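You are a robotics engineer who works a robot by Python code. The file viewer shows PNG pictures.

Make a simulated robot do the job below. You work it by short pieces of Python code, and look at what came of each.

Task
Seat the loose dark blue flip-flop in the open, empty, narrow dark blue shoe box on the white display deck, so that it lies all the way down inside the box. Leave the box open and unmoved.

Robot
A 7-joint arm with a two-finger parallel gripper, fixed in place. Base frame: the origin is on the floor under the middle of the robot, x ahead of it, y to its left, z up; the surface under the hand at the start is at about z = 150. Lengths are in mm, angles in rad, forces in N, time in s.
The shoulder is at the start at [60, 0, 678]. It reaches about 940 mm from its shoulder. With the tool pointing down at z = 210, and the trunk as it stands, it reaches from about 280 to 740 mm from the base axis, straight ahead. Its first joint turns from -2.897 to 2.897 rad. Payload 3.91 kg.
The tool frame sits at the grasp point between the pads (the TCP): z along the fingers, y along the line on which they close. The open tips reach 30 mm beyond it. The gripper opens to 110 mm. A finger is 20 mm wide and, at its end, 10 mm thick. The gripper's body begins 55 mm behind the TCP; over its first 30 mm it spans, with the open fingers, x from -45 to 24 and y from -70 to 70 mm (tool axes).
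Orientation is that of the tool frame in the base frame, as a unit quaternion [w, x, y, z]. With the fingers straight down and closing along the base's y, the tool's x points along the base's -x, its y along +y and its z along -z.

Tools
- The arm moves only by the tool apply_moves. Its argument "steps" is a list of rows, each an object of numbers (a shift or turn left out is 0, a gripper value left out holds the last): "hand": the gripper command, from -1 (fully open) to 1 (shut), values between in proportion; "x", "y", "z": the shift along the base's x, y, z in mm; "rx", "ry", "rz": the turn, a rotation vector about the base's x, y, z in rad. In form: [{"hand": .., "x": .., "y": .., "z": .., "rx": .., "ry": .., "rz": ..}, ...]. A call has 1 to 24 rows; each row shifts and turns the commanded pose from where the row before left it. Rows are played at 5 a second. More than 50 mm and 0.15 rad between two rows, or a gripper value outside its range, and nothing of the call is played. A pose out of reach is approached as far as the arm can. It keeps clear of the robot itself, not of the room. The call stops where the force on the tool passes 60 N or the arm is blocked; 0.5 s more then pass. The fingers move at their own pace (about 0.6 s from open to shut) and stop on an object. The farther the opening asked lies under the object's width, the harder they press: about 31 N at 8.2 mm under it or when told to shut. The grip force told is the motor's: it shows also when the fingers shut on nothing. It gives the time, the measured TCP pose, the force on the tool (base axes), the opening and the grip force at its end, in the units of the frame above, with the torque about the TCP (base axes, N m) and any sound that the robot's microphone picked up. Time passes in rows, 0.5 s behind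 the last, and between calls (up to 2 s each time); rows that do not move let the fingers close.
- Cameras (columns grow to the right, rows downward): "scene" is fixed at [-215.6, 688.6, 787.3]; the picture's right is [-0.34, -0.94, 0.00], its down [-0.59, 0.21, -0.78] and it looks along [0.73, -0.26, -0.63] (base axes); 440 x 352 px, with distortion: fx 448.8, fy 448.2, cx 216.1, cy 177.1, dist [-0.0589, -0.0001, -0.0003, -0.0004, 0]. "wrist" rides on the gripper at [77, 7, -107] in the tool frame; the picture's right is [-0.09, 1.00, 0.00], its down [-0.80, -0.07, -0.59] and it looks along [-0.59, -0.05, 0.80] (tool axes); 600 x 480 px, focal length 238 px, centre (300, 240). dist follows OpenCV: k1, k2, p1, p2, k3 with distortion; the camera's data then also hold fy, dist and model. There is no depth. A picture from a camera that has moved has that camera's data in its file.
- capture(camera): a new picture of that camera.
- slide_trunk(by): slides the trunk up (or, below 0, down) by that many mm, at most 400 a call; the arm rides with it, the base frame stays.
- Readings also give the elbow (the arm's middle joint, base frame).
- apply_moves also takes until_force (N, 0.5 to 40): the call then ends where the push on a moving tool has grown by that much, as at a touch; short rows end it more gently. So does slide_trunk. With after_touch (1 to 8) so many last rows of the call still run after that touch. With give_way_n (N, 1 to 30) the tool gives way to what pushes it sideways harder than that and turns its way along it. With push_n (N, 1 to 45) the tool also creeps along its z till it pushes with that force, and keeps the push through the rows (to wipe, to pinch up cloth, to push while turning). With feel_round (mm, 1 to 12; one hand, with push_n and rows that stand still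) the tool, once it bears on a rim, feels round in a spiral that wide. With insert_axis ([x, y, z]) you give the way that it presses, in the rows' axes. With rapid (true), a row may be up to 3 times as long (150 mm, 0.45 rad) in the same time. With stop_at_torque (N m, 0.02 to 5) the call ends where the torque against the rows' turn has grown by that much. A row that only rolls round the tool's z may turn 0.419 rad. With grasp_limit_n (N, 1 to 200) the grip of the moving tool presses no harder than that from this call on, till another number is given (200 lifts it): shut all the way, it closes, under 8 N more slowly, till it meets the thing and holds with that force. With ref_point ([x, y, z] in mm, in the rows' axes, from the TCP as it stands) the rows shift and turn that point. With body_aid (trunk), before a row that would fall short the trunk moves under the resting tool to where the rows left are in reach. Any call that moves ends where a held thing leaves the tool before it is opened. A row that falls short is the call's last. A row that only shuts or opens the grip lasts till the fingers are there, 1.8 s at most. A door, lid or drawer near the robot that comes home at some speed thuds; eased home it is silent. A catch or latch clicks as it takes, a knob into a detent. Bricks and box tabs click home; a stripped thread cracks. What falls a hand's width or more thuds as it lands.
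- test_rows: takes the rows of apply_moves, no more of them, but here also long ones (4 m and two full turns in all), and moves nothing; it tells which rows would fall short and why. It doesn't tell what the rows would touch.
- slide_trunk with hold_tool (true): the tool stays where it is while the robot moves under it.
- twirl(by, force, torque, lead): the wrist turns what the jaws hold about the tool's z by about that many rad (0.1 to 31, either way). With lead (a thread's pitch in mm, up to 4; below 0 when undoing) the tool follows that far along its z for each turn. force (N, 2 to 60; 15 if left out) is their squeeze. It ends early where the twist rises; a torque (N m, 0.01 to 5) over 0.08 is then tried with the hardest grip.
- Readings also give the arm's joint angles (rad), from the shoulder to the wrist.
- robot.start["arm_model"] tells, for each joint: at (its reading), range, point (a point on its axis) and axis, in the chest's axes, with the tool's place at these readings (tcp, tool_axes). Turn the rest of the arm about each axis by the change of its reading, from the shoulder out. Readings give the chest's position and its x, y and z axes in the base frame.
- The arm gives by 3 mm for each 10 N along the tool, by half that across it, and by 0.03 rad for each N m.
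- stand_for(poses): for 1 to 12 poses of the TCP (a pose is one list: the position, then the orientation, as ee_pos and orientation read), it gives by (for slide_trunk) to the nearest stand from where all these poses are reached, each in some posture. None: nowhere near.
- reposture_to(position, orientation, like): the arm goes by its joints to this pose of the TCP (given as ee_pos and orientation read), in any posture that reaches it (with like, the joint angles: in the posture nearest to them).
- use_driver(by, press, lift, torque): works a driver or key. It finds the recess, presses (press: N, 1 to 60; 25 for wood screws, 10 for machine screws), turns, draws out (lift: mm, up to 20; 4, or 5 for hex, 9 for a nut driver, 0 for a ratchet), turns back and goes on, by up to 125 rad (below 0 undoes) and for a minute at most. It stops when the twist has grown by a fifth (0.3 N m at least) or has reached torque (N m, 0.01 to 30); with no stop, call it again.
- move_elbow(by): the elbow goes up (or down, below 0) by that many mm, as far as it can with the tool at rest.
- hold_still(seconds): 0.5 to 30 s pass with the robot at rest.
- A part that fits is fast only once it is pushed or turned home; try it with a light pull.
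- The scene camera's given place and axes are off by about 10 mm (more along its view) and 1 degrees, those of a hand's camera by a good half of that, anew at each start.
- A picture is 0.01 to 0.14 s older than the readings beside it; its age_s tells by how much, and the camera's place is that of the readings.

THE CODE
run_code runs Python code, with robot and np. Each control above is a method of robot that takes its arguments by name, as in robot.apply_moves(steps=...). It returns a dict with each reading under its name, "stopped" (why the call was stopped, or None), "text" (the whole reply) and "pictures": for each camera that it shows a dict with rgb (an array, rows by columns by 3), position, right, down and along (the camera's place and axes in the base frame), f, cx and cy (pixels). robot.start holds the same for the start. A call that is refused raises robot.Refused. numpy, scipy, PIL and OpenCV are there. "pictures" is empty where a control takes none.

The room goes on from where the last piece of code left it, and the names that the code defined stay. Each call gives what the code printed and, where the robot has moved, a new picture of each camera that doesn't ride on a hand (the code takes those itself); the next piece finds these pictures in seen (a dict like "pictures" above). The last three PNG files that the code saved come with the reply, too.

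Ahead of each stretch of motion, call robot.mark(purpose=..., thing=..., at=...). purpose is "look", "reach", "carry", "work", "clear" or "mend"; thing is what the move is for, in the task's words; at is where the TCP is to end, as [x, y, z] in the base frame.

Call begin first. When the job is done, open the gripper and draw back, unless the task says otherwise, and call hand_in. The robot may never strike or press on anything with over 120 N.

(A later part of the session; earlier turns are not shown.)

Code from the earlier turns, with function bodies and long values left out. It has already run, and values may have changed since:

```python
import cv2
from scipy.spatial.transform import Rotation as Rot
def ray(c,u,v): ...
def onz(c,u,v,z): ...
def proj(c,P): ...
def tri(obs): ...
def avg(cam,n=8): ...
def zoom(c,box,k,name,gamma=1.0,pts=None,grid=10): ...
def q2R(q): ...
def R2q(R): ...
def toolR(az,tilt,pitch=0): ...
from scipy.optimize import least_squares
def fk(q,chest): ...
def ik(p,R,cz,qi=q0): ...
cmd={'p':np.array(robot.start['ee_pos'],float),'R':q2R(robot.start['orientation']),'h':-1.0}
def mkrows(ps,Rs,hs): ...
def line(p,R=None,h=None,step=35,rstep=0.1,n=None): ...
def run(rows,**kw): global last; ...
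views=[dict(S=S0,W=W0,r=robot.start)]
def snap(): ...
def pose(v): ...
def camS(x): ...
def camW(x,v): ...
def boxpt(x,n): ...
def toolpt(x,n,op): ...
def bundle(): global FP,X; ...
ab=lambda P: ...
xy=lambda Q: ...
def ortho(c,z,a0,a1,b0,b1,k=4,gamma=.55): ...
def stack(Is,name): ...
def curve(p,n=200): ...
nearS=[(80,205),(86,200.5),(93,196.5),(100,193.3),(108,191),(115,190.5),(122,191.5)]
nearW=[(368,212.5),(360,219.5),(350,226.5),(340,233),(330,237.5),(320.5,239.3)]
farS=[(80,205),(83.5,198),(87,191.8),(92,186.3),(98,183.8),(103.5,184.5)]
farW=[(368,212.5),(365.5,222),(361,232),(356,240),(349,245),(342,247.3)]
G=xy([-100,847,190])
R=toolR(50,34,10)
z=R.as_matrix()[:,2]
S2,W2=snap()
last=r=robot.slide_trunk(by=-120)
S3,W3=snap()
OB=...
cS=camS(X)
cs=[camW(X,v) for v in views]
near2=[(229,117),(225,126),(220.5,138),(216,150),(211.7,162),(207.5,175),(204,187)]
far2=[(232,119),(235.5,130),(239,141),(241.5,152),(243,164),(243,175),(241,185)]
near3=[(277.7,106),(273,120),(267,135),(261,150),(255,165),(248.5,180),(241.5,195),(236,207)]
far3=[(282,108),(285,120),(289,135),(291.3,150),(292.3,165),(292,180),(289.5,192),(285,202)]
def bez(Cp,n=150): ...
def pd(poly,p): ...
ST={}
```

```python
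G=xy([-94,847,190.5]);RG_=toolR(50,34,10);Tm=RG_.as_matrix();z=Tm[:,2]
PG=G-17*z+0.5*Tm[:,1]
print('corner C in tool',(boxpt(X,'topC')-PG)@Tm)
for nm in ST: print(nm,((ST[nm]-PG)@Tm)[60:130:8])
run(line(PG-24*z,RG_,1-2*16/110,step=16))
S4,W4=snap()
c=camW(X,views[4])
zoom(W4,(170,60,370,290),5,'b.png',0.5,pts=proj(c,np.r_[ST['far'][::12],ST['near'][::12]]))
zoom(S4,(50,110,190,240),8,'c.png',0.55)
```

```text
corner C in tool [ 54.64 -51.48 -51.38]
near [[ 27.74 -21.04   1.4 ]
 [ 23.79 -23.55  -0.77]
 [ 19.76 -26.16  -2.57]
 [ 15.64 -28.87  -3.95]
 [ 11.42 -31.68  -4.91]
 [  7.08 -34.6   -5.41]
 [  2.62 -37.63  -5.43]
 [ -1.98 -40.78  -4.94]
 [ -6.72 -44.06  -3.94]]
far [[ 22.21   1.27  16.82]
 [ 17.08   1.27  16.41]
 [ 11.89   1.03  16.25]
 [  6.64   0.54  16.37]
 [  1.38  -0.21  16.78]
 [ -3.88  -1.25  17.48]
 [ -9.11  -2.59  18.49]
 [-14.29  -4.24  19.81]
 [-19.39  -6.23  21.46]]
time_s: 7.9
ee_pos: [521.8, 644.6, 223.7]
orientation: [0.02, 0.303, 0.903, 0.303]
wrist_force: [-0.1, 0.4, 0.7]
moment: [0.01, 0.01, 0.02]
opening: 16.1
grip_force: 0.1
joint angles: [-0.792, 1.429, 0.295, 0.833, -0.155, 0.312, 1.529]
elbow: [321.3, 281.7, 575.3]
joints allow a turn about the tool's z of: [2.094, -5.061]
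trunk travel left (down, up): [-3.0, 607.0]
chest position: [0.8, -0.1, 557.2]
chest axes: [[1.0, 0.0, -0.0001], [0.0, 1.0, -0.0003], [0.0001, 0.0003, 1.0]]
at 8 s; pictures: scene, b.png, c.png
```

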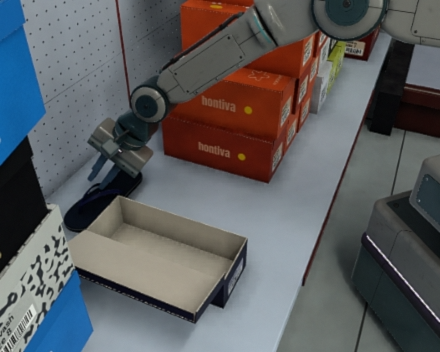

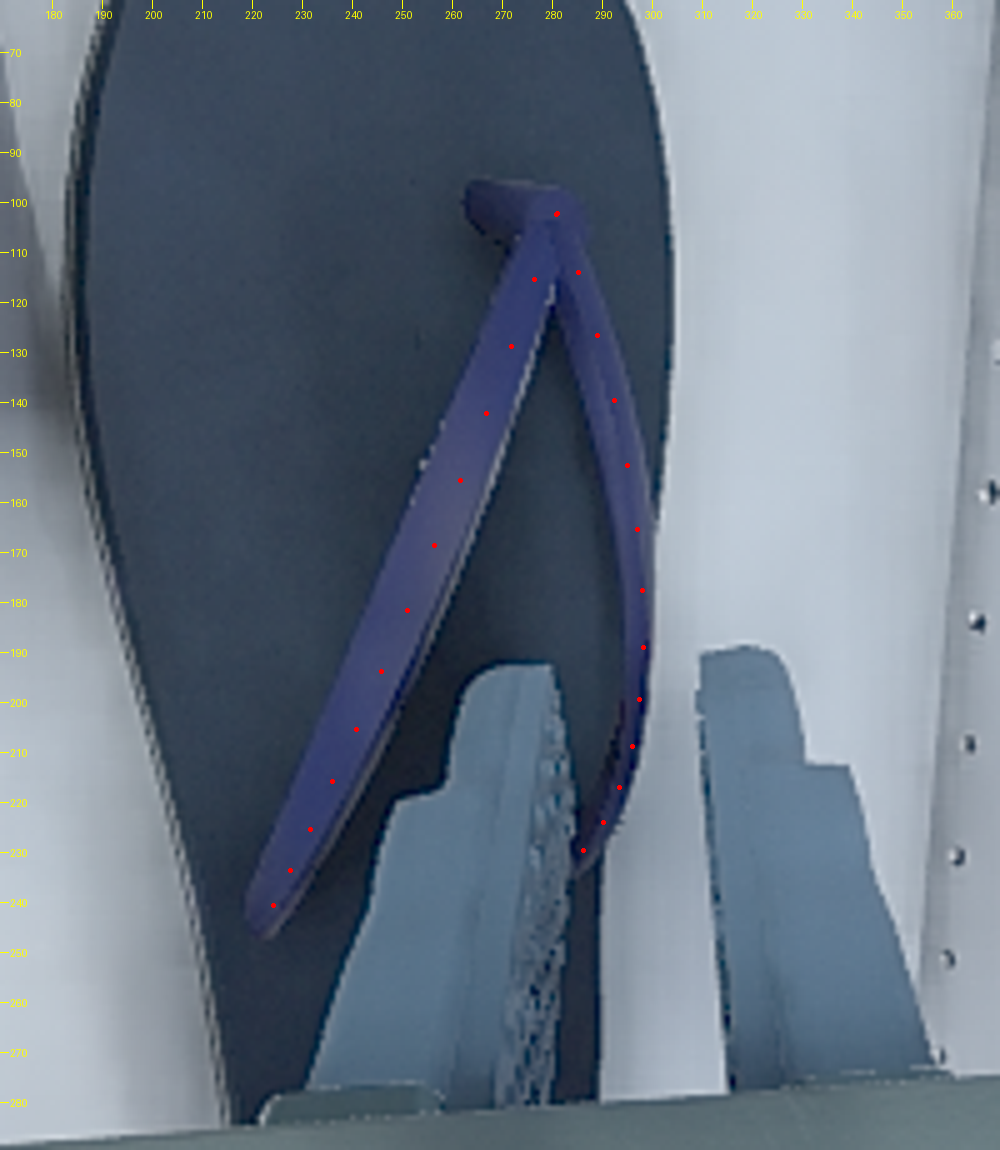

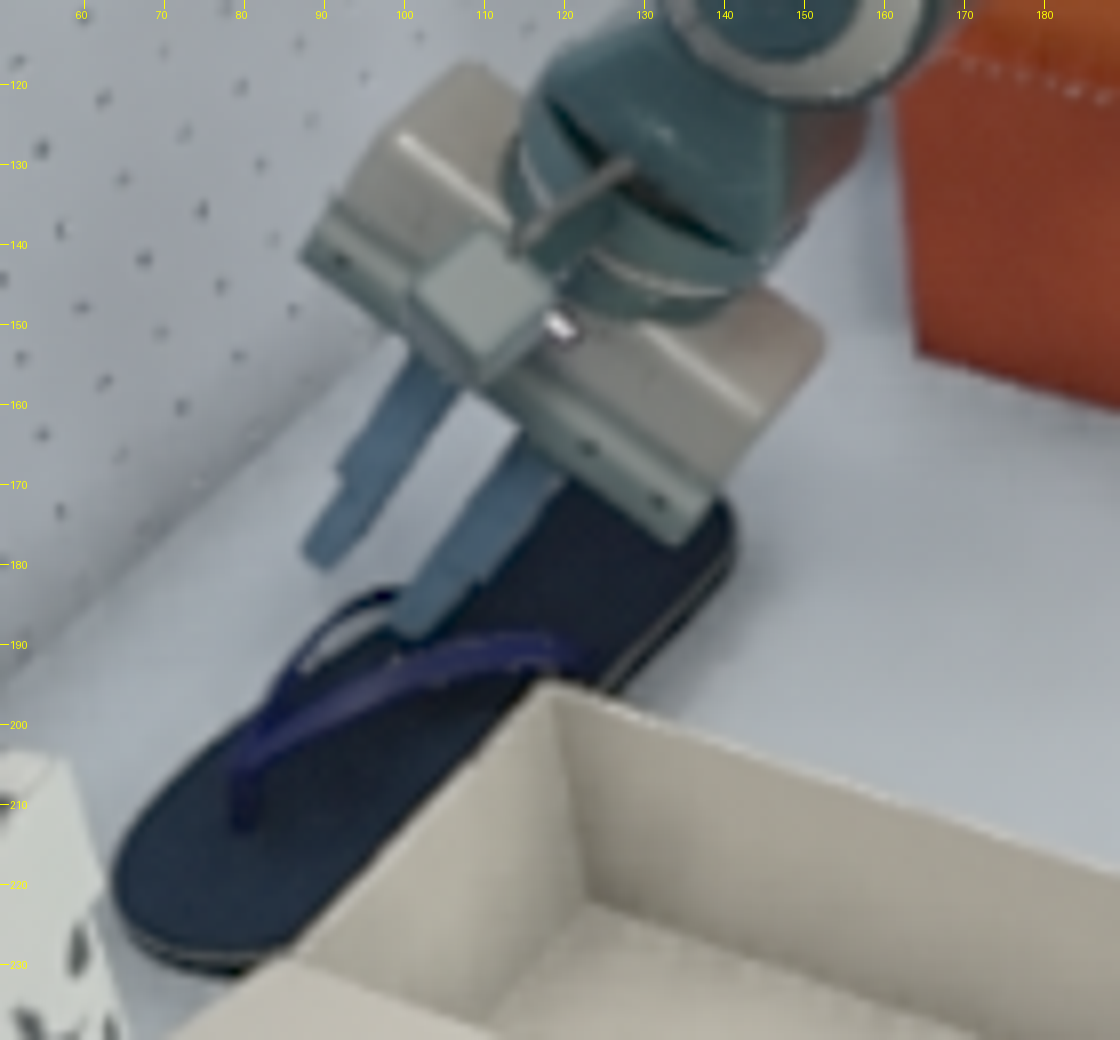

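```python
run(line(PG+1.5*z,RG_,n=5),until_force=5)
S5,W5=snap()
c=camW(X,views[5])
print((G-cmd['p'])@Tm)
zoom(W5,(170,60,370,290),5,'b.png',0.5,pts=proj(c,np.r_[ST['far'][::12],ST['near'][::12]]))
zoom(S5,(50,110,190,240),8,'c.png',0.55)
```

```text
time_s: 9.5
ee_pos: [529.5, 656.2, 202.8]
orientation: [0.024, 0.302, 0.904, 0.302]
wrist_force: [-0.7, -0.2, 0.7]
moment: [0.0, 0.05, -0.01]
opening: 16.1
grip_force: 0.1
joint angles: [-0.819, 1.538, 0.3, 0.651, -0.154, 0.382, 1.508]
elbow: [310.6, 285.8, 534.9]
joints allow a turn about the tool's z of: [1.92, -4.887]
trunk travel left (down, up): [-3.0, 607.0]
chest position: [0.8, -0.1, 557.2]
chest axes: [[1.0, 0.0, -0.0001], [0.0, 1.0, -0.0003], [0.0001, 0.0003, 1.0]]
[ 0.95  0.53 15.6 ]
at 10 s; pictures: scene, b.png, c.png
```

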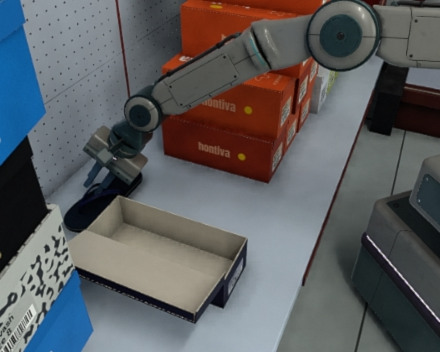

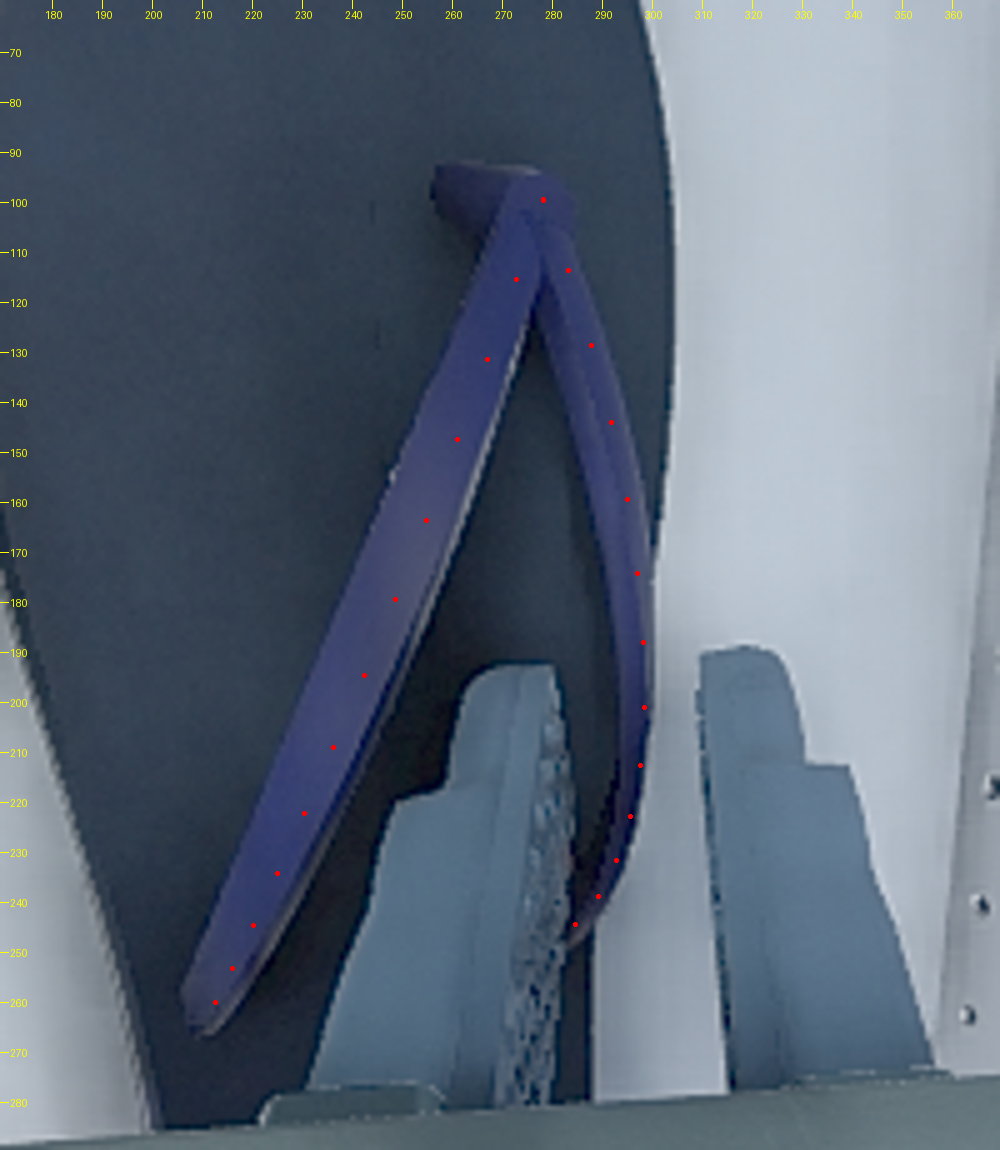

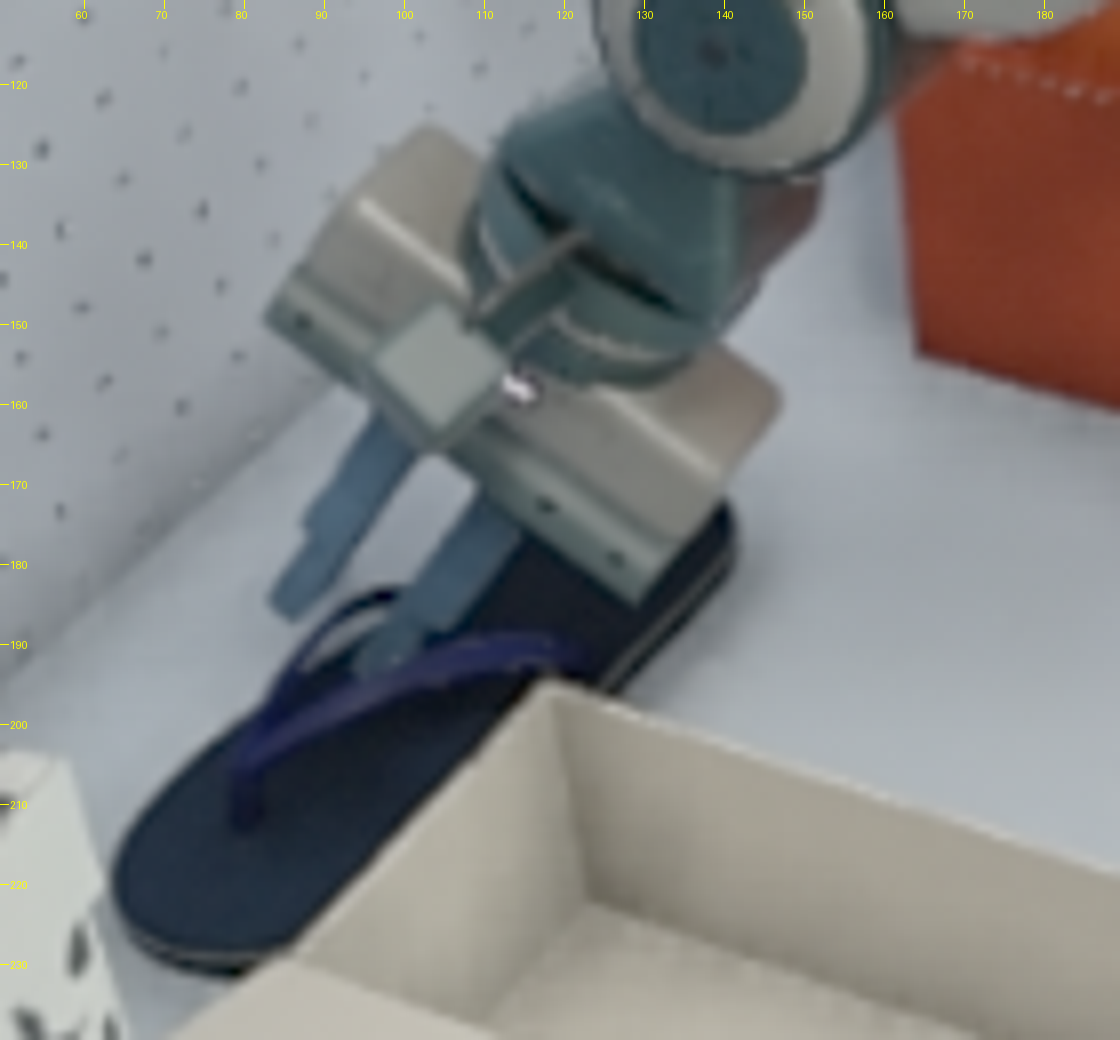

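```python
run([dict(hand=1.0)])
S6,W6=snap()
c=camW(X,views[6])
zoom(W6,(130,0,400,290),4,'b.png',0.5,pts=proj(c,np.r_[ST['far'][::12],ST['near'][::12]]))
zoom(S6,(50,110,190,240),8,'c.png',0.55)
```

```text
time_s: 10.1
ee_pos: [529.5, 656.6, 205.8]
orientation: [0.025, 0.298, 0.905, 0.301]
wrist_force: [1.5, 1.1, 3.2]
mean force: [0.3, 0.99, 1.39]
moment: [-0.07, -0.06, 0.07]
opening: 3.5
grip_force: 31.3
joint angles: [-0.815, 1.539, 0.307, 0.641, -0.155, 0.391, 1.497]
elbow: [311.1, 285.1, 534.7]
joints allow a turn about the tool's z of: [1.92, -4.887]
trunk travel left (down, up): [-3.0, 607.0]
chest position: [0.8, -0.2, 557.2]
chest axes: [[1.0, -0.0001, 0.0001], [0.0001, 1.0, -0.0001], [-0.0001, 0.0001, 1.0]]
at 10 s; pictures: scene, b.png, c.png
```

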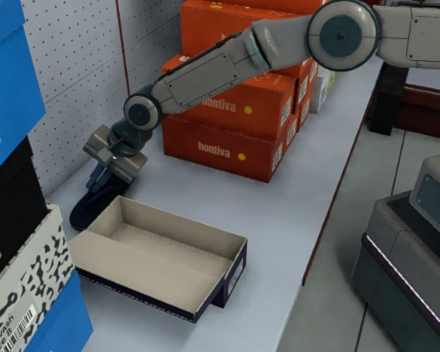

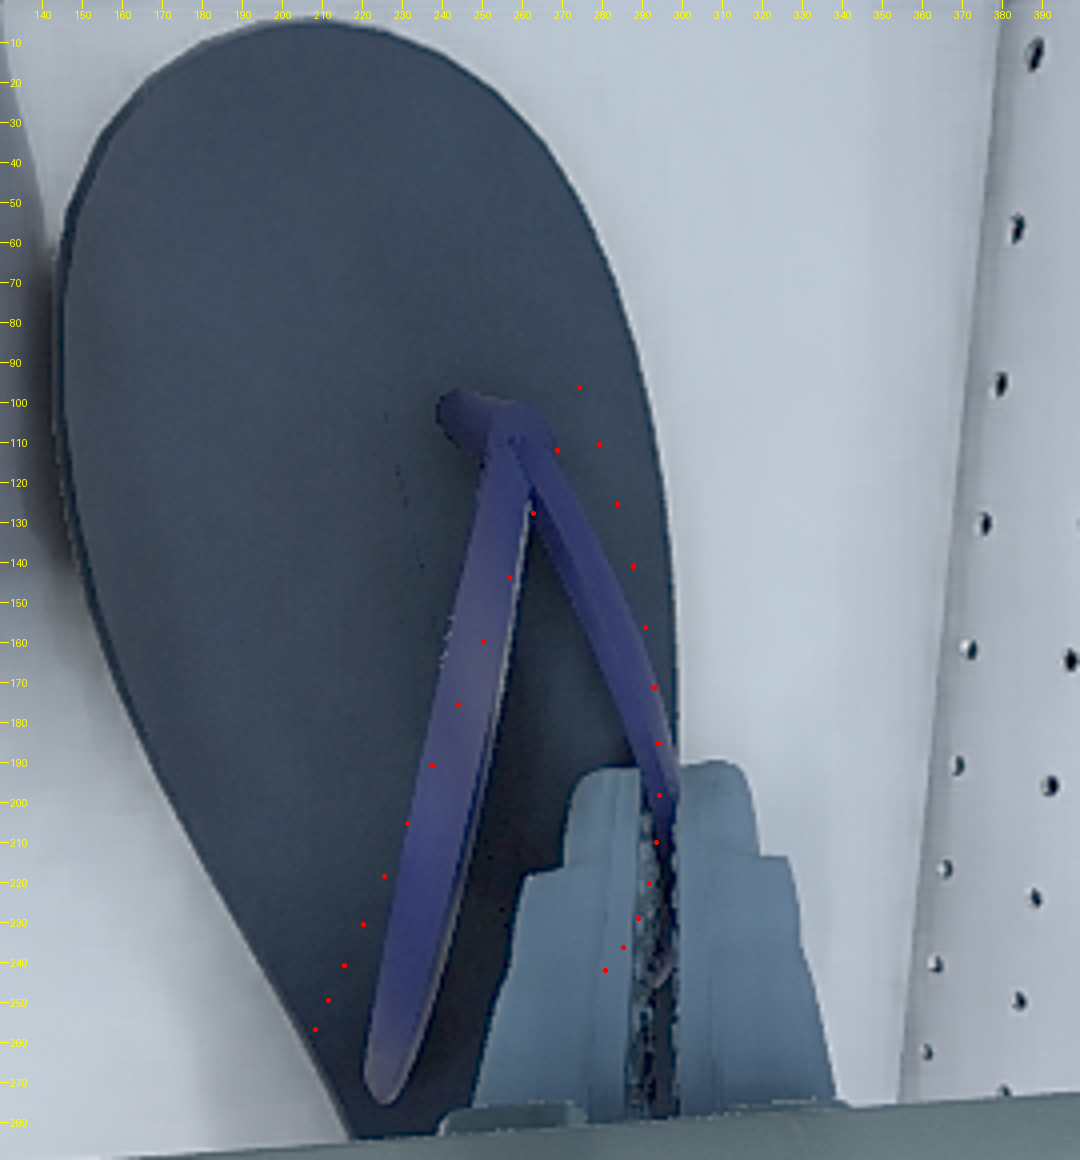

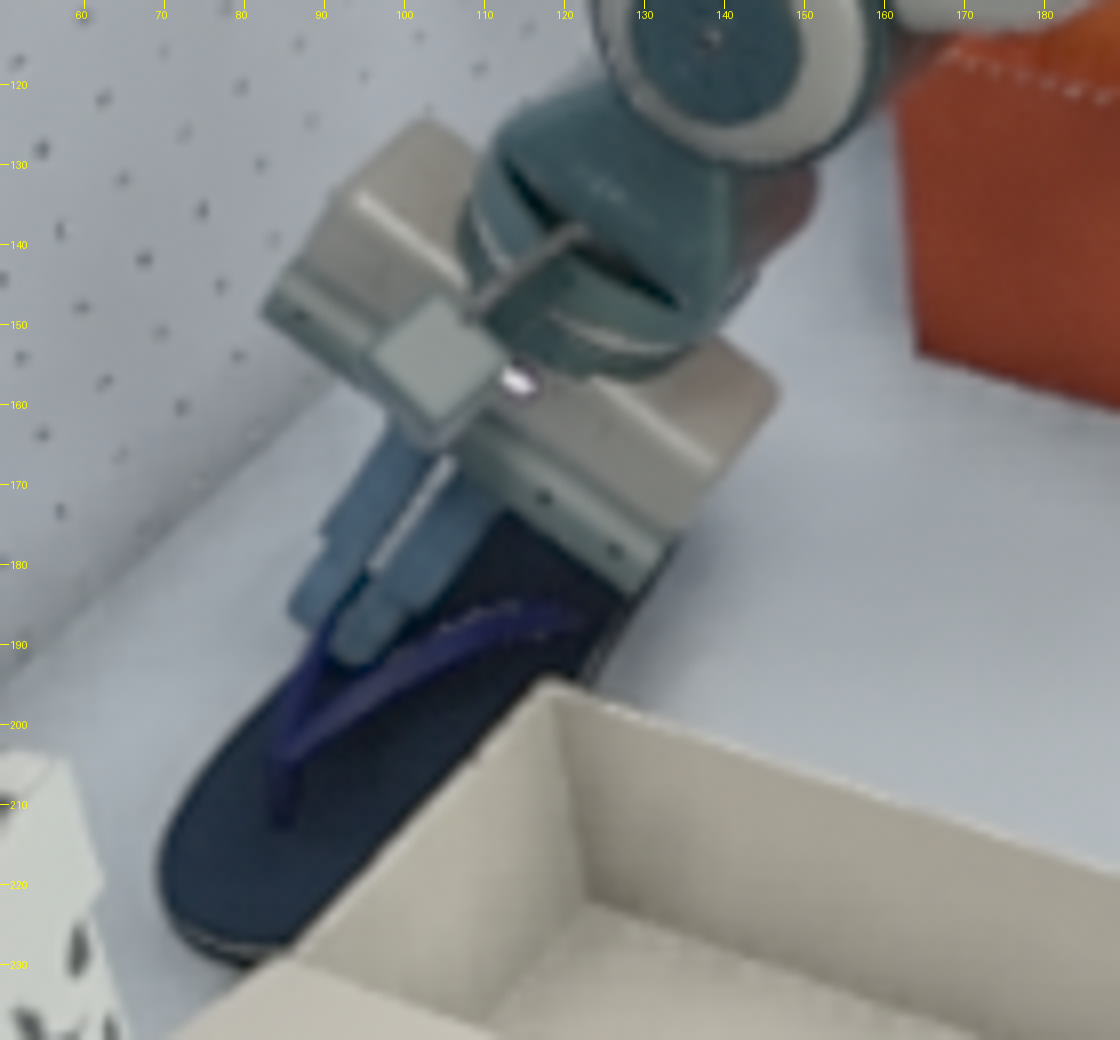

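```python
robot.mark(purpose='carry',thing='dark blue flip-flop',at=[312,578,208])
run(line(cmd['p']+[0,0,110],step=22))
S7,W7=snap()
zoom(W7,(110,0,380,290),4,'b.png',0.5)
zoom(S7,(30,70,170,210),8,'c.png',0.55)
```

```text
time_s: 12.0
ee_pos: [529.8, 658.1, 311.6]
orientation: [0.023, 0.298, 0.905, 0.302]
wrist_force: [-0.2, -0.2, -1.7]
moment: [0.02, 0.03, 0.01]
opening: 3.2
grip_force: 31.1
joint angles: [-0.805, 1.299, 0.278, 0.836, -0.127, 0.433, 1.538]
elbow: [312.8, 276.4, 625.1]
joints allow a turn about the tool's z of: [1.92, -5.061]
trunk travel left (down, up): [-3.0, 607.0]
chest position: [0.9, -0.1, 557.2]
chest axes: [[1.0, 0.0, -0.0001], [0.0, 1.0, -0.0004], [0.0001, 0.0004, 1.0]]
at 12 s; pictures: scene, b.png, c.png
```

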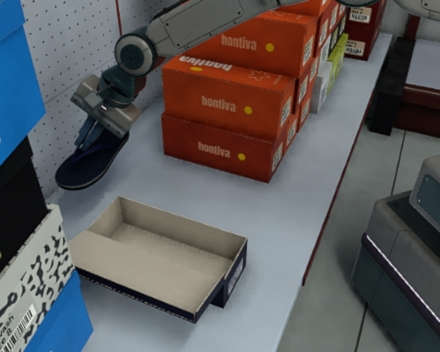

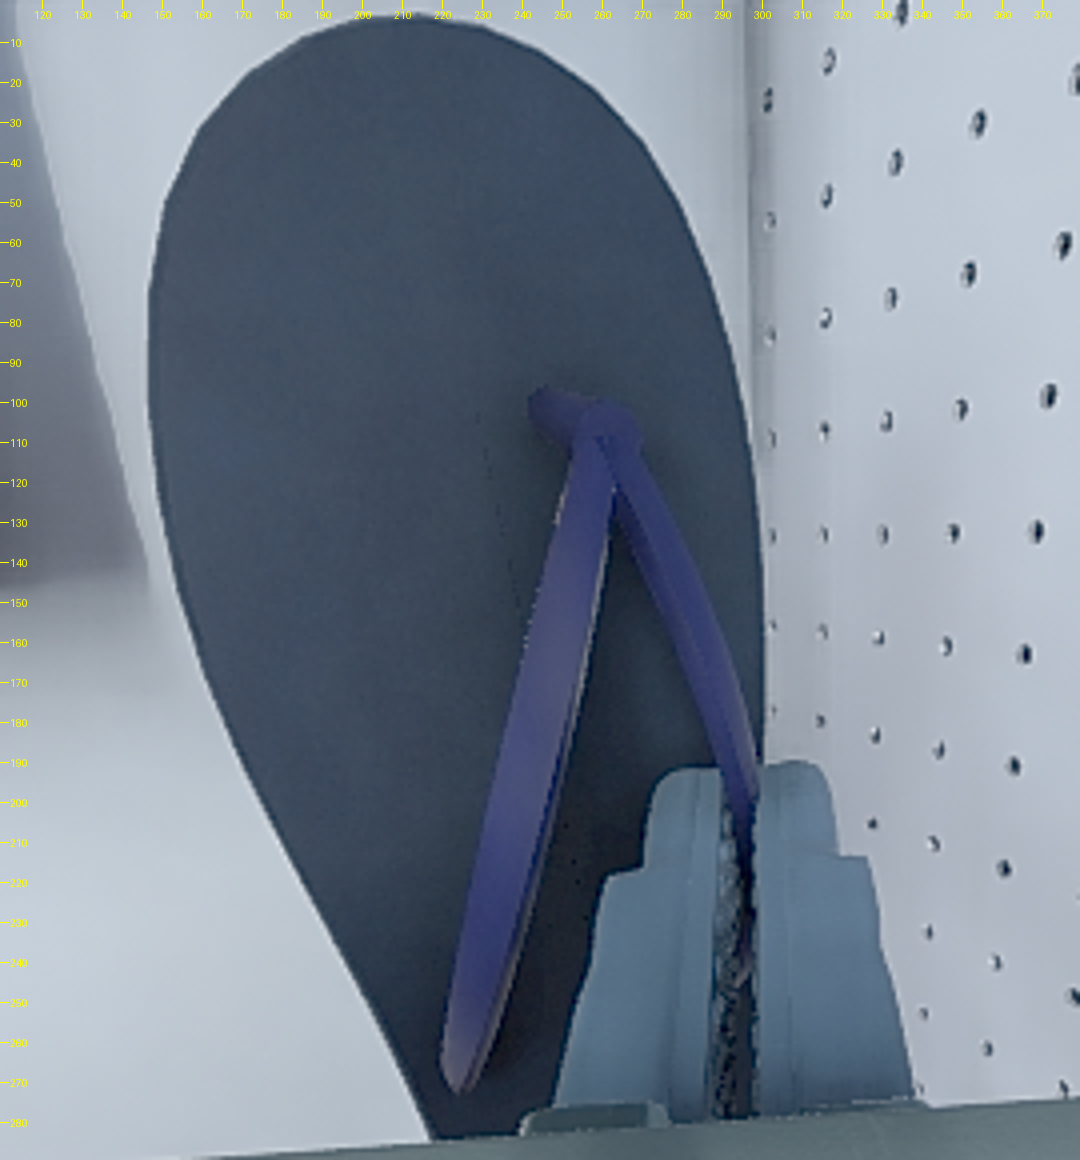

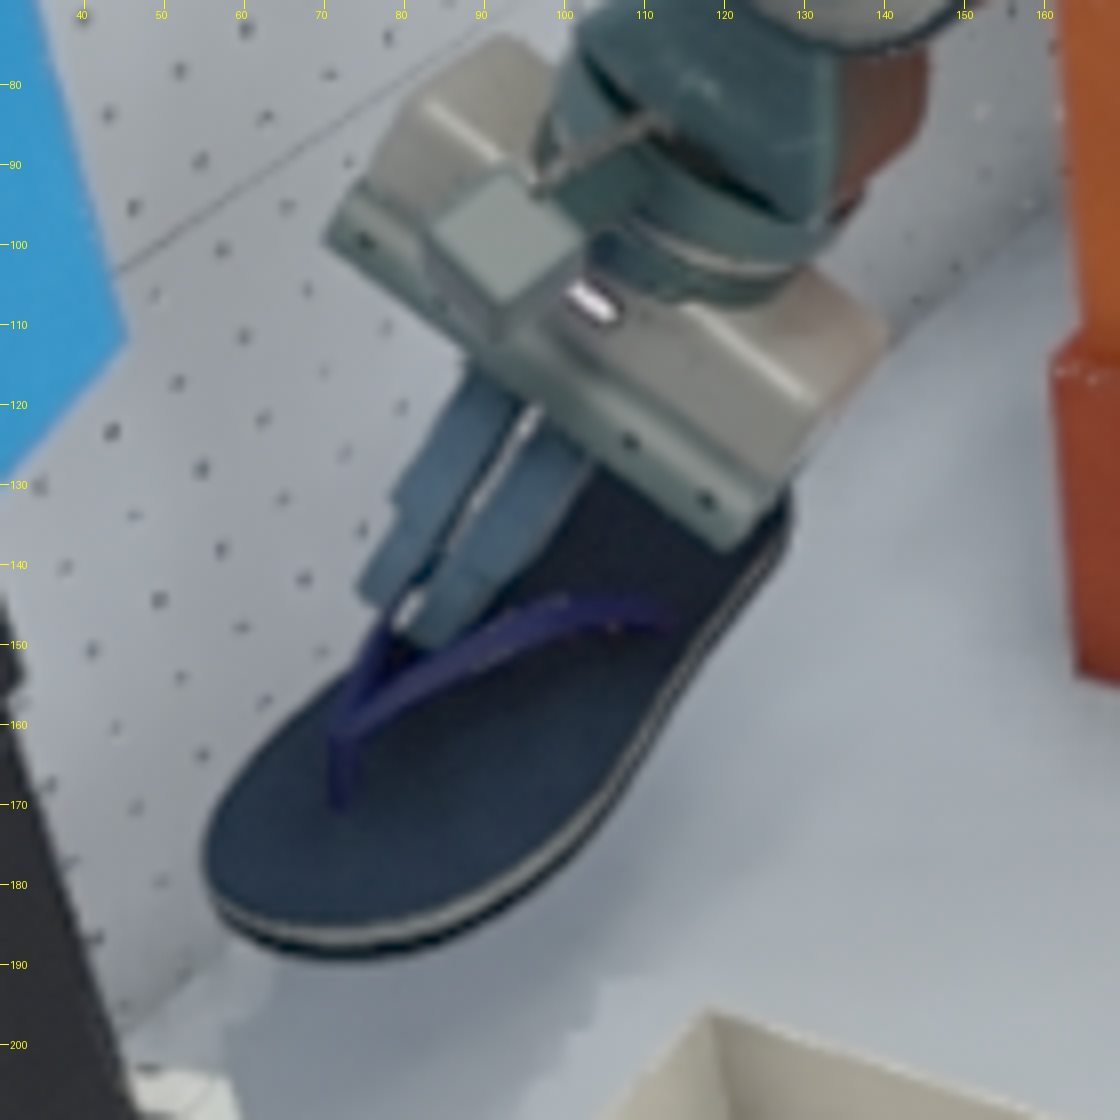

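```python
def darkcont(c,seed,th=80,k=4):
    g=cv2.resize(np.asarray(c['rgb'],np.float32).mean(2),None,fx=k,fy=k,interpolation=cv2.INTER_CUBIC)
    n,l=cv2.connectedComponents((g<th).astype(np.uint8));m=(l==l[seed[1]*k,seed[0]*k]).astype(np.uint8)
    ct=max(cv2.findContours(m,cv2.RETR_EXTERNAL,cv2.CHAIN_APPROX_NONE)[0],key=len)[:,0]
    return (ct+.5)/k-.5
ZS=167.5
c2=camW(X,views[2]);ct=darkcont(W2,(205,100),100)
ct=ct[~((ct[:,1]>215)&(ct[:,0]>235))&(ct[:,1]<245)&(ct[:,0]<251)&(ct[:,0]>170)][::14]
OUT=np.array([onz(c2,u,v,ZS) for u,v in ct])
c1=camW(X,views[1])
OUT=np.r_[OUT,[onz(c1,u,v,ZS) for u,v in[(315,273.7),(321,272.5),(327,268)]]]
o=ab(OUT);ctr=(o.min(0)+o.max(0))/2;OUT=OUT[np.argsort(np.arctan2((o-ctr)[:,1]*2,(o-ctr)[:,0]))];OUT=np.r_[OUT,OUT[:1]]
print(o.min(0),o.max(0));C0=xy(ctr)
def mv(y,P): return Rot.from_rotvec(y[3:]).apply(P-C0)+C0+y[:3]
def fitpose(v,pw,ps,ow,os_,y0,sw=()):
    cw=camW(X,v)
    def f(y):
        r=[]
        for c,pp,oo in((cw,pw,ow),(cS,ps,os_)):
            for n,uv in pp.items(): r+=list(proj(c,mv(y,FP[n]))[0]-uv)
            pl=proj(c,mv(y,OUT));r+=[pd(pl,np.array(p)) for p in oo]
        for n,p in sw: r.append(pd(proj(cw,mv(y,ST[n])),np.array(p)))
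        return np.array(r)
    s=least_squares(f,y0,loss='soft_l1',x_scale=[1,1,1,.01,.01,.01]);print('rms',np.std(s.fun),'shift',ab(s.x[:3]),'rot(ab) deg',np.degrees(ab(s.x[3:])));return s.x
ow=darkcont(W7,(200,100),100);ow=ow[(ow[:,0]>140)&(ow[:,0]<305)&((ow[:,1]<170)|((ow[:,0]<215)&(ow[:,1]<275)))][::80]
os7=[(55,177),(57,171.5),(62,164.5),(68,157.5),(58,182),(65,184.7),(73,185.3),(82,183.5),(92,179),(101,172),(108,162),(116,150),(124,140),(128,133)]
SW=[('near',(252,140)),('near',(245,180)),('near',(237,220)),('near',(229,255)),('far',(274,140)),('far',(288,175))]
Y7=fitpose(views[7],dict(Ppost=(247.5,102),Ptop=(260.5,106),Pnear=(224.3,270)),dict(Ppost=(71.7,169),Ptop=(72.3,161),Pnear=(112,147.3)),ow,os7,np.array([0,0,110,0,0,.2]),SW)
allp=np.r_[OUT,ST['near'][::10],ST['far'][::10]]
zoom(W7,(110,0,380,290),4,'b.png',0.5,pts=proj(camW(X,views[7]),mv(Y7,allp)))
zoom(S7,(30,70,170,210),8,'c.png',0.55,pts=proj(cS,mv(Y7,allp)))
```

```text
[-192.57  772.55  167.5 ] [ 15.46 869.42 167.5 ]
rms 9.94027785986765 shift [  3.36   7.79 103.18] rot(ab) deg [ 8.15  3.98 11.18]
at 12 s; pictures: b.png, c.png
```

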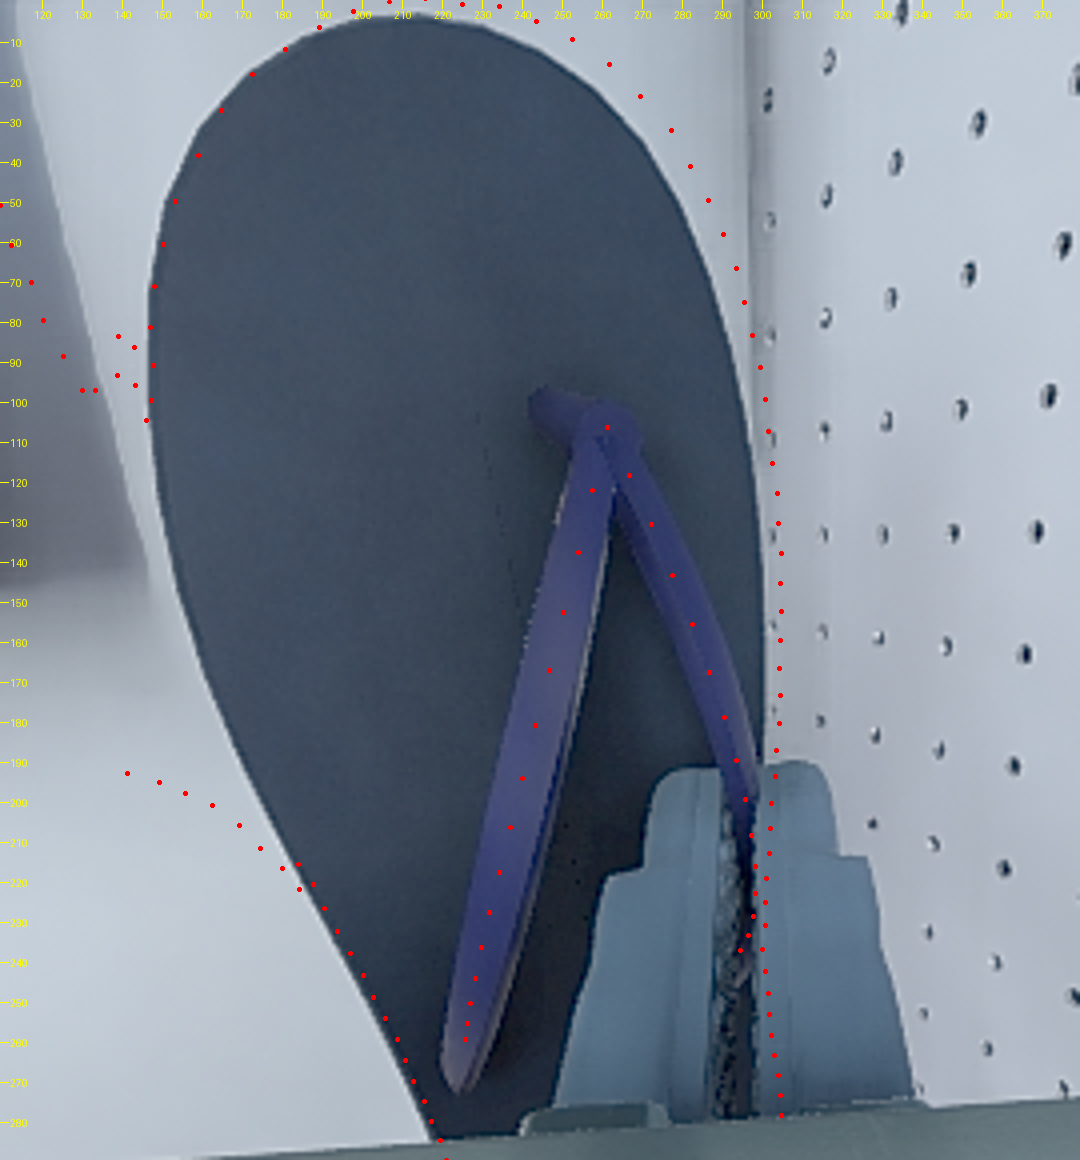

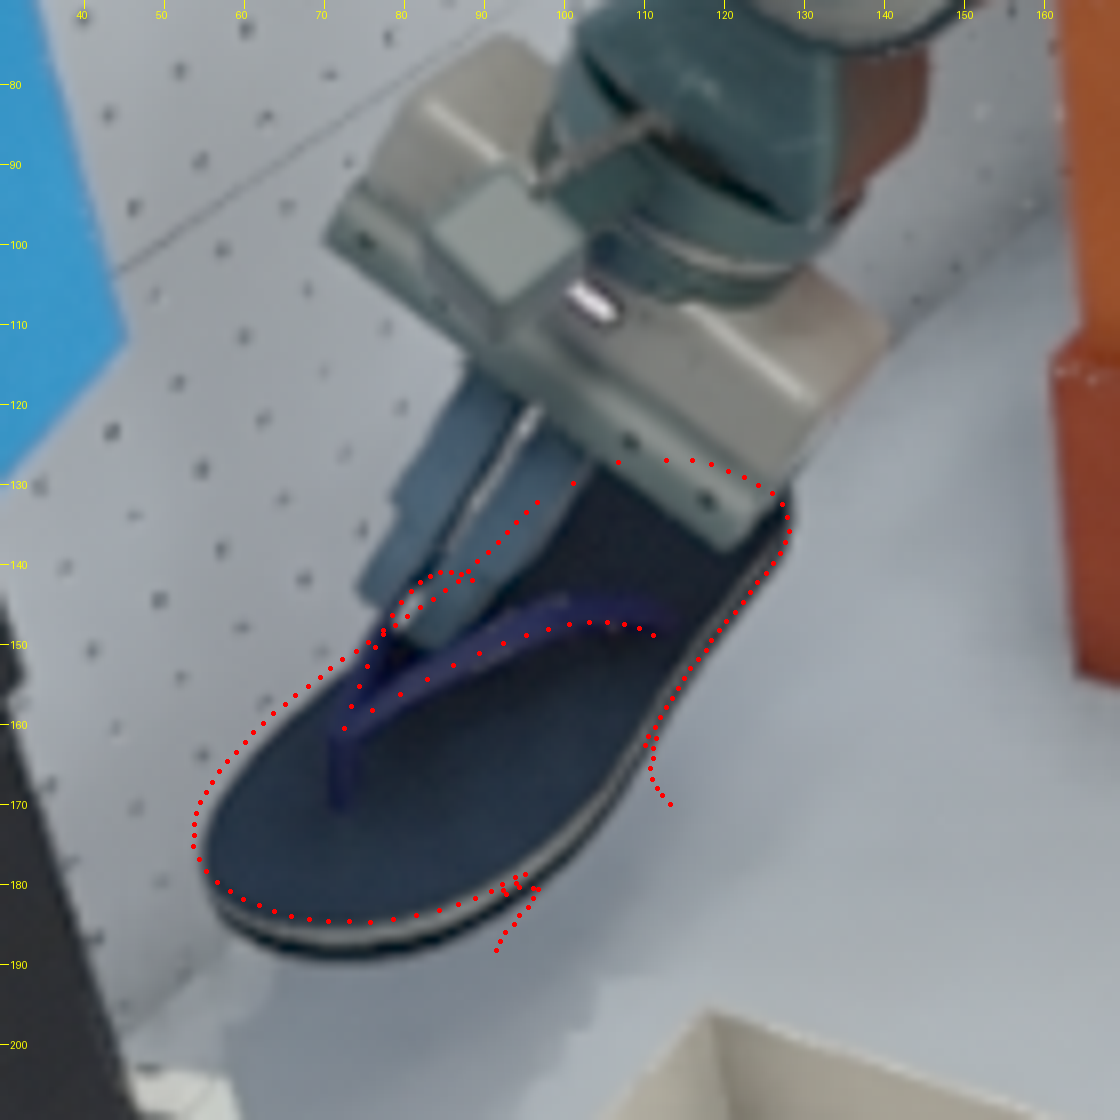

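```python
ct=darkcont(W2,(205,100),55)
ct=ct[~((ct[:,1]>215)&(ct[:,0]>235))&(ct[:,1]<245)&(ct[:,0]<251)&(ct[:,0]>170)][::14]
OUT=np.array([onz(c2,u,v,ZS) for u,v in ct])
OUT=np.r_[OUT,[onz(c1,u,v,ZS) for u,v in[(315,273.7),(321,272.5),(327,268)]]]
o=ab(OUT);ctr=(o.min(0)+o.max(0))/2;OUT=OUT[np.argsort(np.arctan2((o-ctr)[:,1]*2,(o-ctr)[:,0]))];OUT=np.r_[OUT,OUT[:1]]
print(o.min(0),o.max(0));C0=xy(ctr)
ow=darkcont(W7,(200,100),60);ow=ow[(ow[:,0]>140)&(ow[:,0]<305)&((ow[:,1]<170)|((ow[:,0]<215)&(ow[:,1]<275)))][::80]
Y7=fitpose(views[7],dict(Ppost=(247.5,102),Ptop=(260.5,106),Pnear=(224.3,270)),dict(Ppost=(71.7,169),Ptop=(72.3,161),Pnear=(112,147.3)),ow,os7,np.array([0,0,110,0,0,.2]),SW)
allp=np.r_[OUT,ST['near'][::10],ST['far'][::10]]
zoom(W7,(110,0,380,290),4,'b.png',0.5,pts=proj(camW(X,views[7]),mv(Y7,allp)))
zoom(S7,(30,70,170,210),8,'c.png',0.55,pts=proj(cS,mv(Y7,allp)))
def target(Y,v,ctop,Robj=Rot.from_rotvec([0,0,np.pi/2])):
    p,T=pose(v);D=Robj*Rot.from_rotvec(Y[3:]).inv()
    return ctop+D.apply(p-(C0+Y[:3])),D*T
BC=np.array([X[12],X[13],ZS+2])
PP,RP=target(Y7,views[7],BC);print(ab(PP),PP,ab(RP.as_matrix().T))
rim=np.linspace(boxpt(X,'topB'),boxpt(X,'topC'),27);q=RP.inv().apply(rim-PP);print(q[np.abs(q[:,0])<60])
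```

```text
[-192.16  776.11  167.5 ] [ 14.7  869.28 167.5 ]
rms 1.4053933367213138 shift [  4.06   6.72 105.18] rot(ab) deg [ 4.49  2.   11.79]
[-193.05  624.2   207.24] [304.87 577.88 207.24] [[-0.02 -0.99  0.11]
 [-0.87  0.08  0.49]
 [-0.5  -0.08 -0.86]]
[[ 55.24 -50.87 -43.44]
 [ 45.34 -50.13 -44.29]
 [ 35.44 -49.39 -45.13]
 [ 25.54 -48.65 -45.98]
 [ 15.64 -47.91 -46.82]
 [  5.73 -47.16 -47.66]
 [ -4.17 -46.42 -48.51]
 [-14.07 -45.68 -49.35]
 [-23.97 -44.94 -50.2 ]
 [-33.87 -44.2  -51.04]
 [-43.77 -43.46 -51.89]
 [-53.67 -42.72 -52.73]]
at 12 s; pictures: b.png, c.png
```

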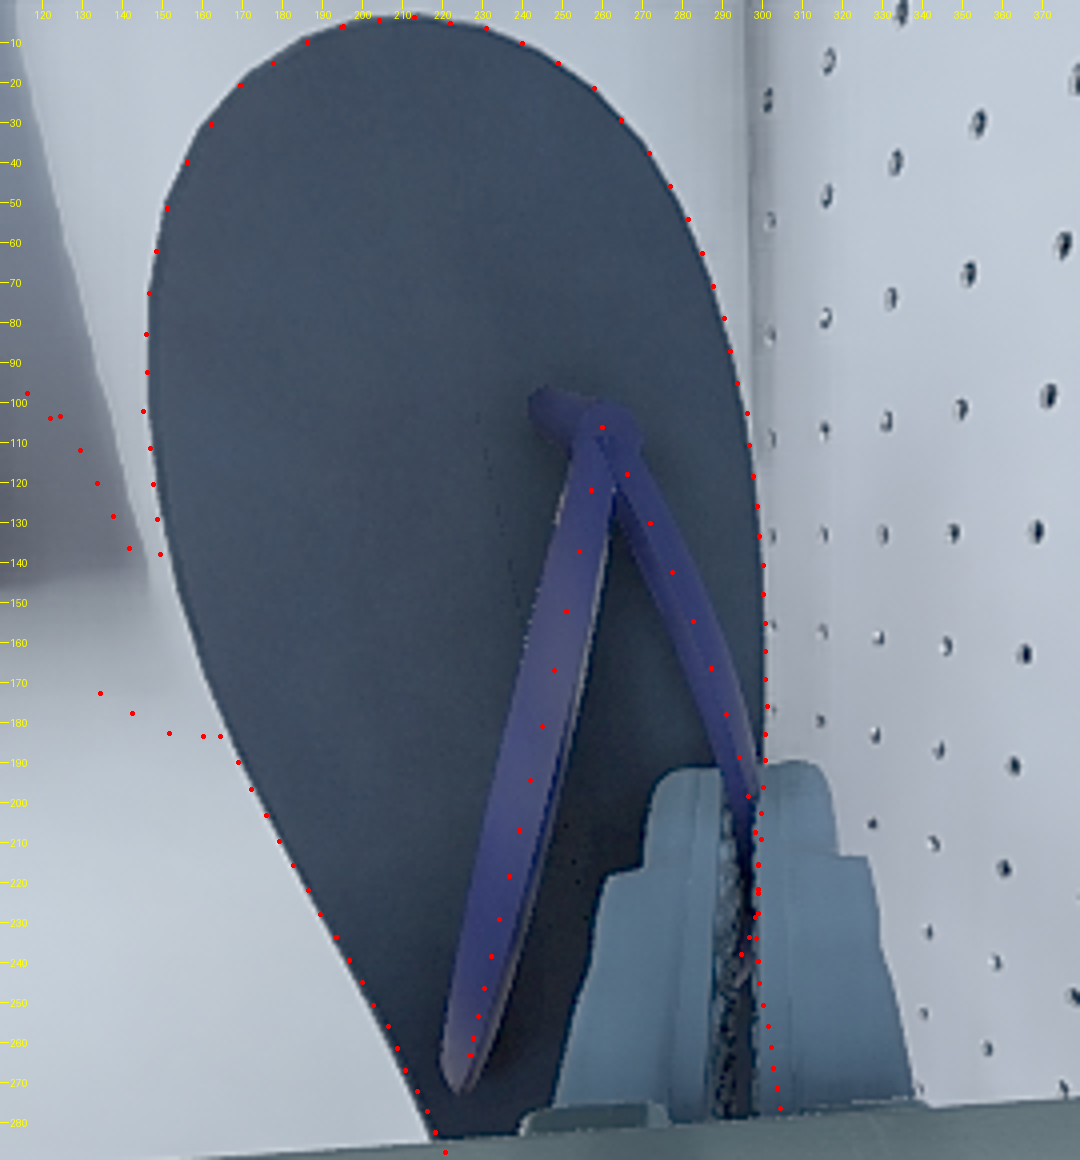

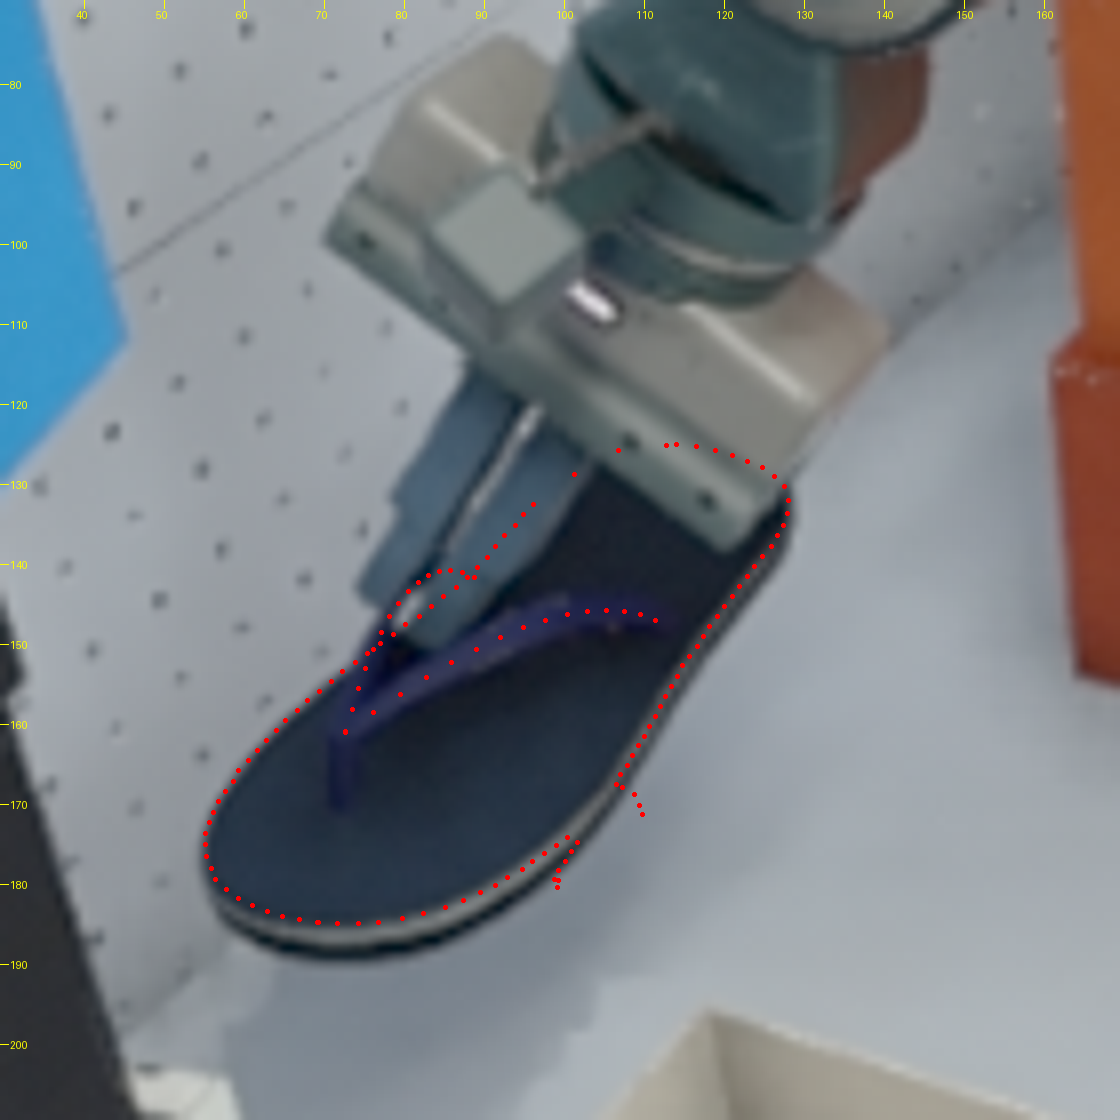

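```python
OUT=OUT[ab(OUT)[:,1]>788.0];o=ab(OUT);ctr=(o.min(0)+o.max(0))/2;C0=xy(ctr);print(o.min(0),o.max(0))
Y7=fitpose(views[7],dict(Ppost=(247.5,102),Ptop=(260.5,106),Pnear=(224.3,270)),dict(Ppost=(71.7,169),Ptop=(72.3,161),Pnear=(112,147.3)),ow,os7,np.array([0,0,110,0,0,.2]),SW)
RO=Rot.from_rotvec([0,0,np.radians(92)])
PP,RP=target(Y7,views[7],BC,RO);print(ab(PP),PP,ab(RP.as_matrix().T))
q=RP.inv().apply(rim-PP);print(q[np.abs(q[:,0])<60][[0,-1]])
PH=PP+[0,0,95]
rows=line(PH,RP,step=30,rstep=0.1);print(len(rows))
print(robot.test_rows(steps=rows+[dict(z=-95.)])['text'])
qq=np.array(last['joint angles']);p,R=cmd['p'].copy(),cmd['R']
for r in rows+[dict(x=0,y=0,z=-95,rx=0,ry=0,rz=0)]:
    p=p+[r['x'],r['y'],r['z']];R=Rot.from_rotvec([r['rx'],r['ry'],r['rz']])*R
    qq,e=ik(p,R,557,qq);pts=fk(qq,np.array([0,0,557]))[2]
    sole=ab(p+(R*cmd['R'].inv()).apply(mv(Y7,OUT-[0,0,14])-cmd['p']))
    print(qq,ab(pts[3]).round(),ab(pts[5]).round(),sole.min(0).round(),sole.max(0).round())
```

```text
[-192.16  788.4   167.5 ] [ 14.7  869.28 167.5 ]
rms 0.9715704852079916 shift [  2.9    5.62 106.87] rot(ab) deg [ 3.97  1.28 11.07]
[-187.17  624.36  206.12] [309.14 573.84 206.12] [[ 0.02 -0.99  0.12]
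 [-0.86  0.04  0.5 ]
 [-0.5  -0.12 -0.86]]
[[ 58.63 -43.03 -39.67]
 [-59.99 -38.31 -53.89]]
19
every row is in reach
[-0.79  1.29  0.31  0.87 -0.13  0.43  1.49] [ 31. 417. 630.] [-44. 726. 479.] [-192.  777.  256.] [ 14. 866. 264.]
[-0.76  1.27  0.35  0.91 -0.14  0.42  1.43] [ 38. 416. 635.] [-43. 721. 479.] [-194.  766.  256.] [ 11. 862. 263.]
[-0.74  1.26  0.4   0.96 -0.16  0.41  1.36] [ 46. 415. 640.] [-41. 715. 479.] [-197.  754.  256.] [  6. 857. 262.]
[-0.71  1.25  0.44  1.   -0.17  0.42  1.29] [ 55. 414. 644.] [-40. 709. 479.] [-200.  740.  256.] [  1. 852. 262.]
[-0.68  1.24  0.49  1.04 -0.19  0.42  1.21] [ 65. 413. 648.] [-38. 703. 478.] [-203.  724.  256.] [ -6. 847. 261.]
[-0.65  1.24  0.54  1.08 -0.2   0.44  1.13] [ 75. 411. 650.] [-38. 697. 478.] [-205.  707.  255.] [-13. 840. 260.]
[-0.62  1.24  0.59  1.12 -0.22  0.45  1.05] [ 84. 410. 651.] [-37. 692. 478.] [-208.  690.  255.] [-22. 834. 259.]
[-0.59  1.24  0.64  1.15 -0.24  0.48  0.98] [ 92. 409. 652.] [-38. 686. 478.] [-210.  672.  254.] [-31. 826. 258.]
[-0.57  1.24  0.68  1.18 -0.26  0.51  0.9 ] [ 99. 408. 652.] [-39. 681. 478.] [-211.  654.  254.] [-41. 818. 257.]
[-0.55  1.25  0.71  1.2  -0.27  0.54  0.83] [105. 407. 651.] [-41. 677. 478.] [-212.  637.  253.] [-52. 809. 256.]
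[-0.54  1.25  0.74  1.22 -0.29  0.58  0.76] [109. 407. 650.] [-44. 672. 478.] [-213.  619.  253.] [-64. 800. 256.]
[-0.53  1.26  0.77  1.24 -0.3   0.62  0.69] [112. 406. 649.] [-48. 668. 478.] [-214.  603.  252.] [-75. 791. 255.]
[-0.52  1.26  0.79  1.26 -0.32  0.65  0.63] [114. 406. 648.] [-53. 665. 477.] [-214.  588.  252.] [-87. 782. 254.]
[-0.52  1.26  0.81  1.27 -0.33  0.69  0.58] [115. 406. 647.] [-58. 661. 477.] [-214.  574.  252.] [-98. 772. 253.]
[-0.51  1.27  0.83  1.28 -0.35  0.72  0.53] [115. 406. 646.] [-64. 658. 477.] [-215.  561.  251.] [-109.  763.  253.]
[-0.52  1.27  0.84  1.29 -0.36  0.75  0.49] [114. 407. 645.] [-69. 655. 477.] [-215.  550.  251.] [-118.  754.  252.]
[-0.52  1.27  0.85  1.3  -0.37  0.78  0.45] [113. 407. 645.] [-75. 653. 477.] [-216.  540.  251.] [-127.  746.  251.]
[-0.52  1.28  0.86  1.31 -0.38  0.8   0.42] [112. 408. 644.] [-80. 651. 477.] [-216.  532.  251.] [-134.  739.  251.]
[-0.52  1.28  0.87  1.31 -0.39  0.82  0.39] [111. 408. 644.] [-84. 649. 477.] [-217.  525.  250.] [-136.  733.  251.]
[-0.56  1.45  0.82  1.21 -0.43  0.75  0.33] [ 99. 419. 576.] [-84. 649. 382.] [-217.  525.  155.] [-136.  733.  156.]
at 12 s; pictures: scene
```

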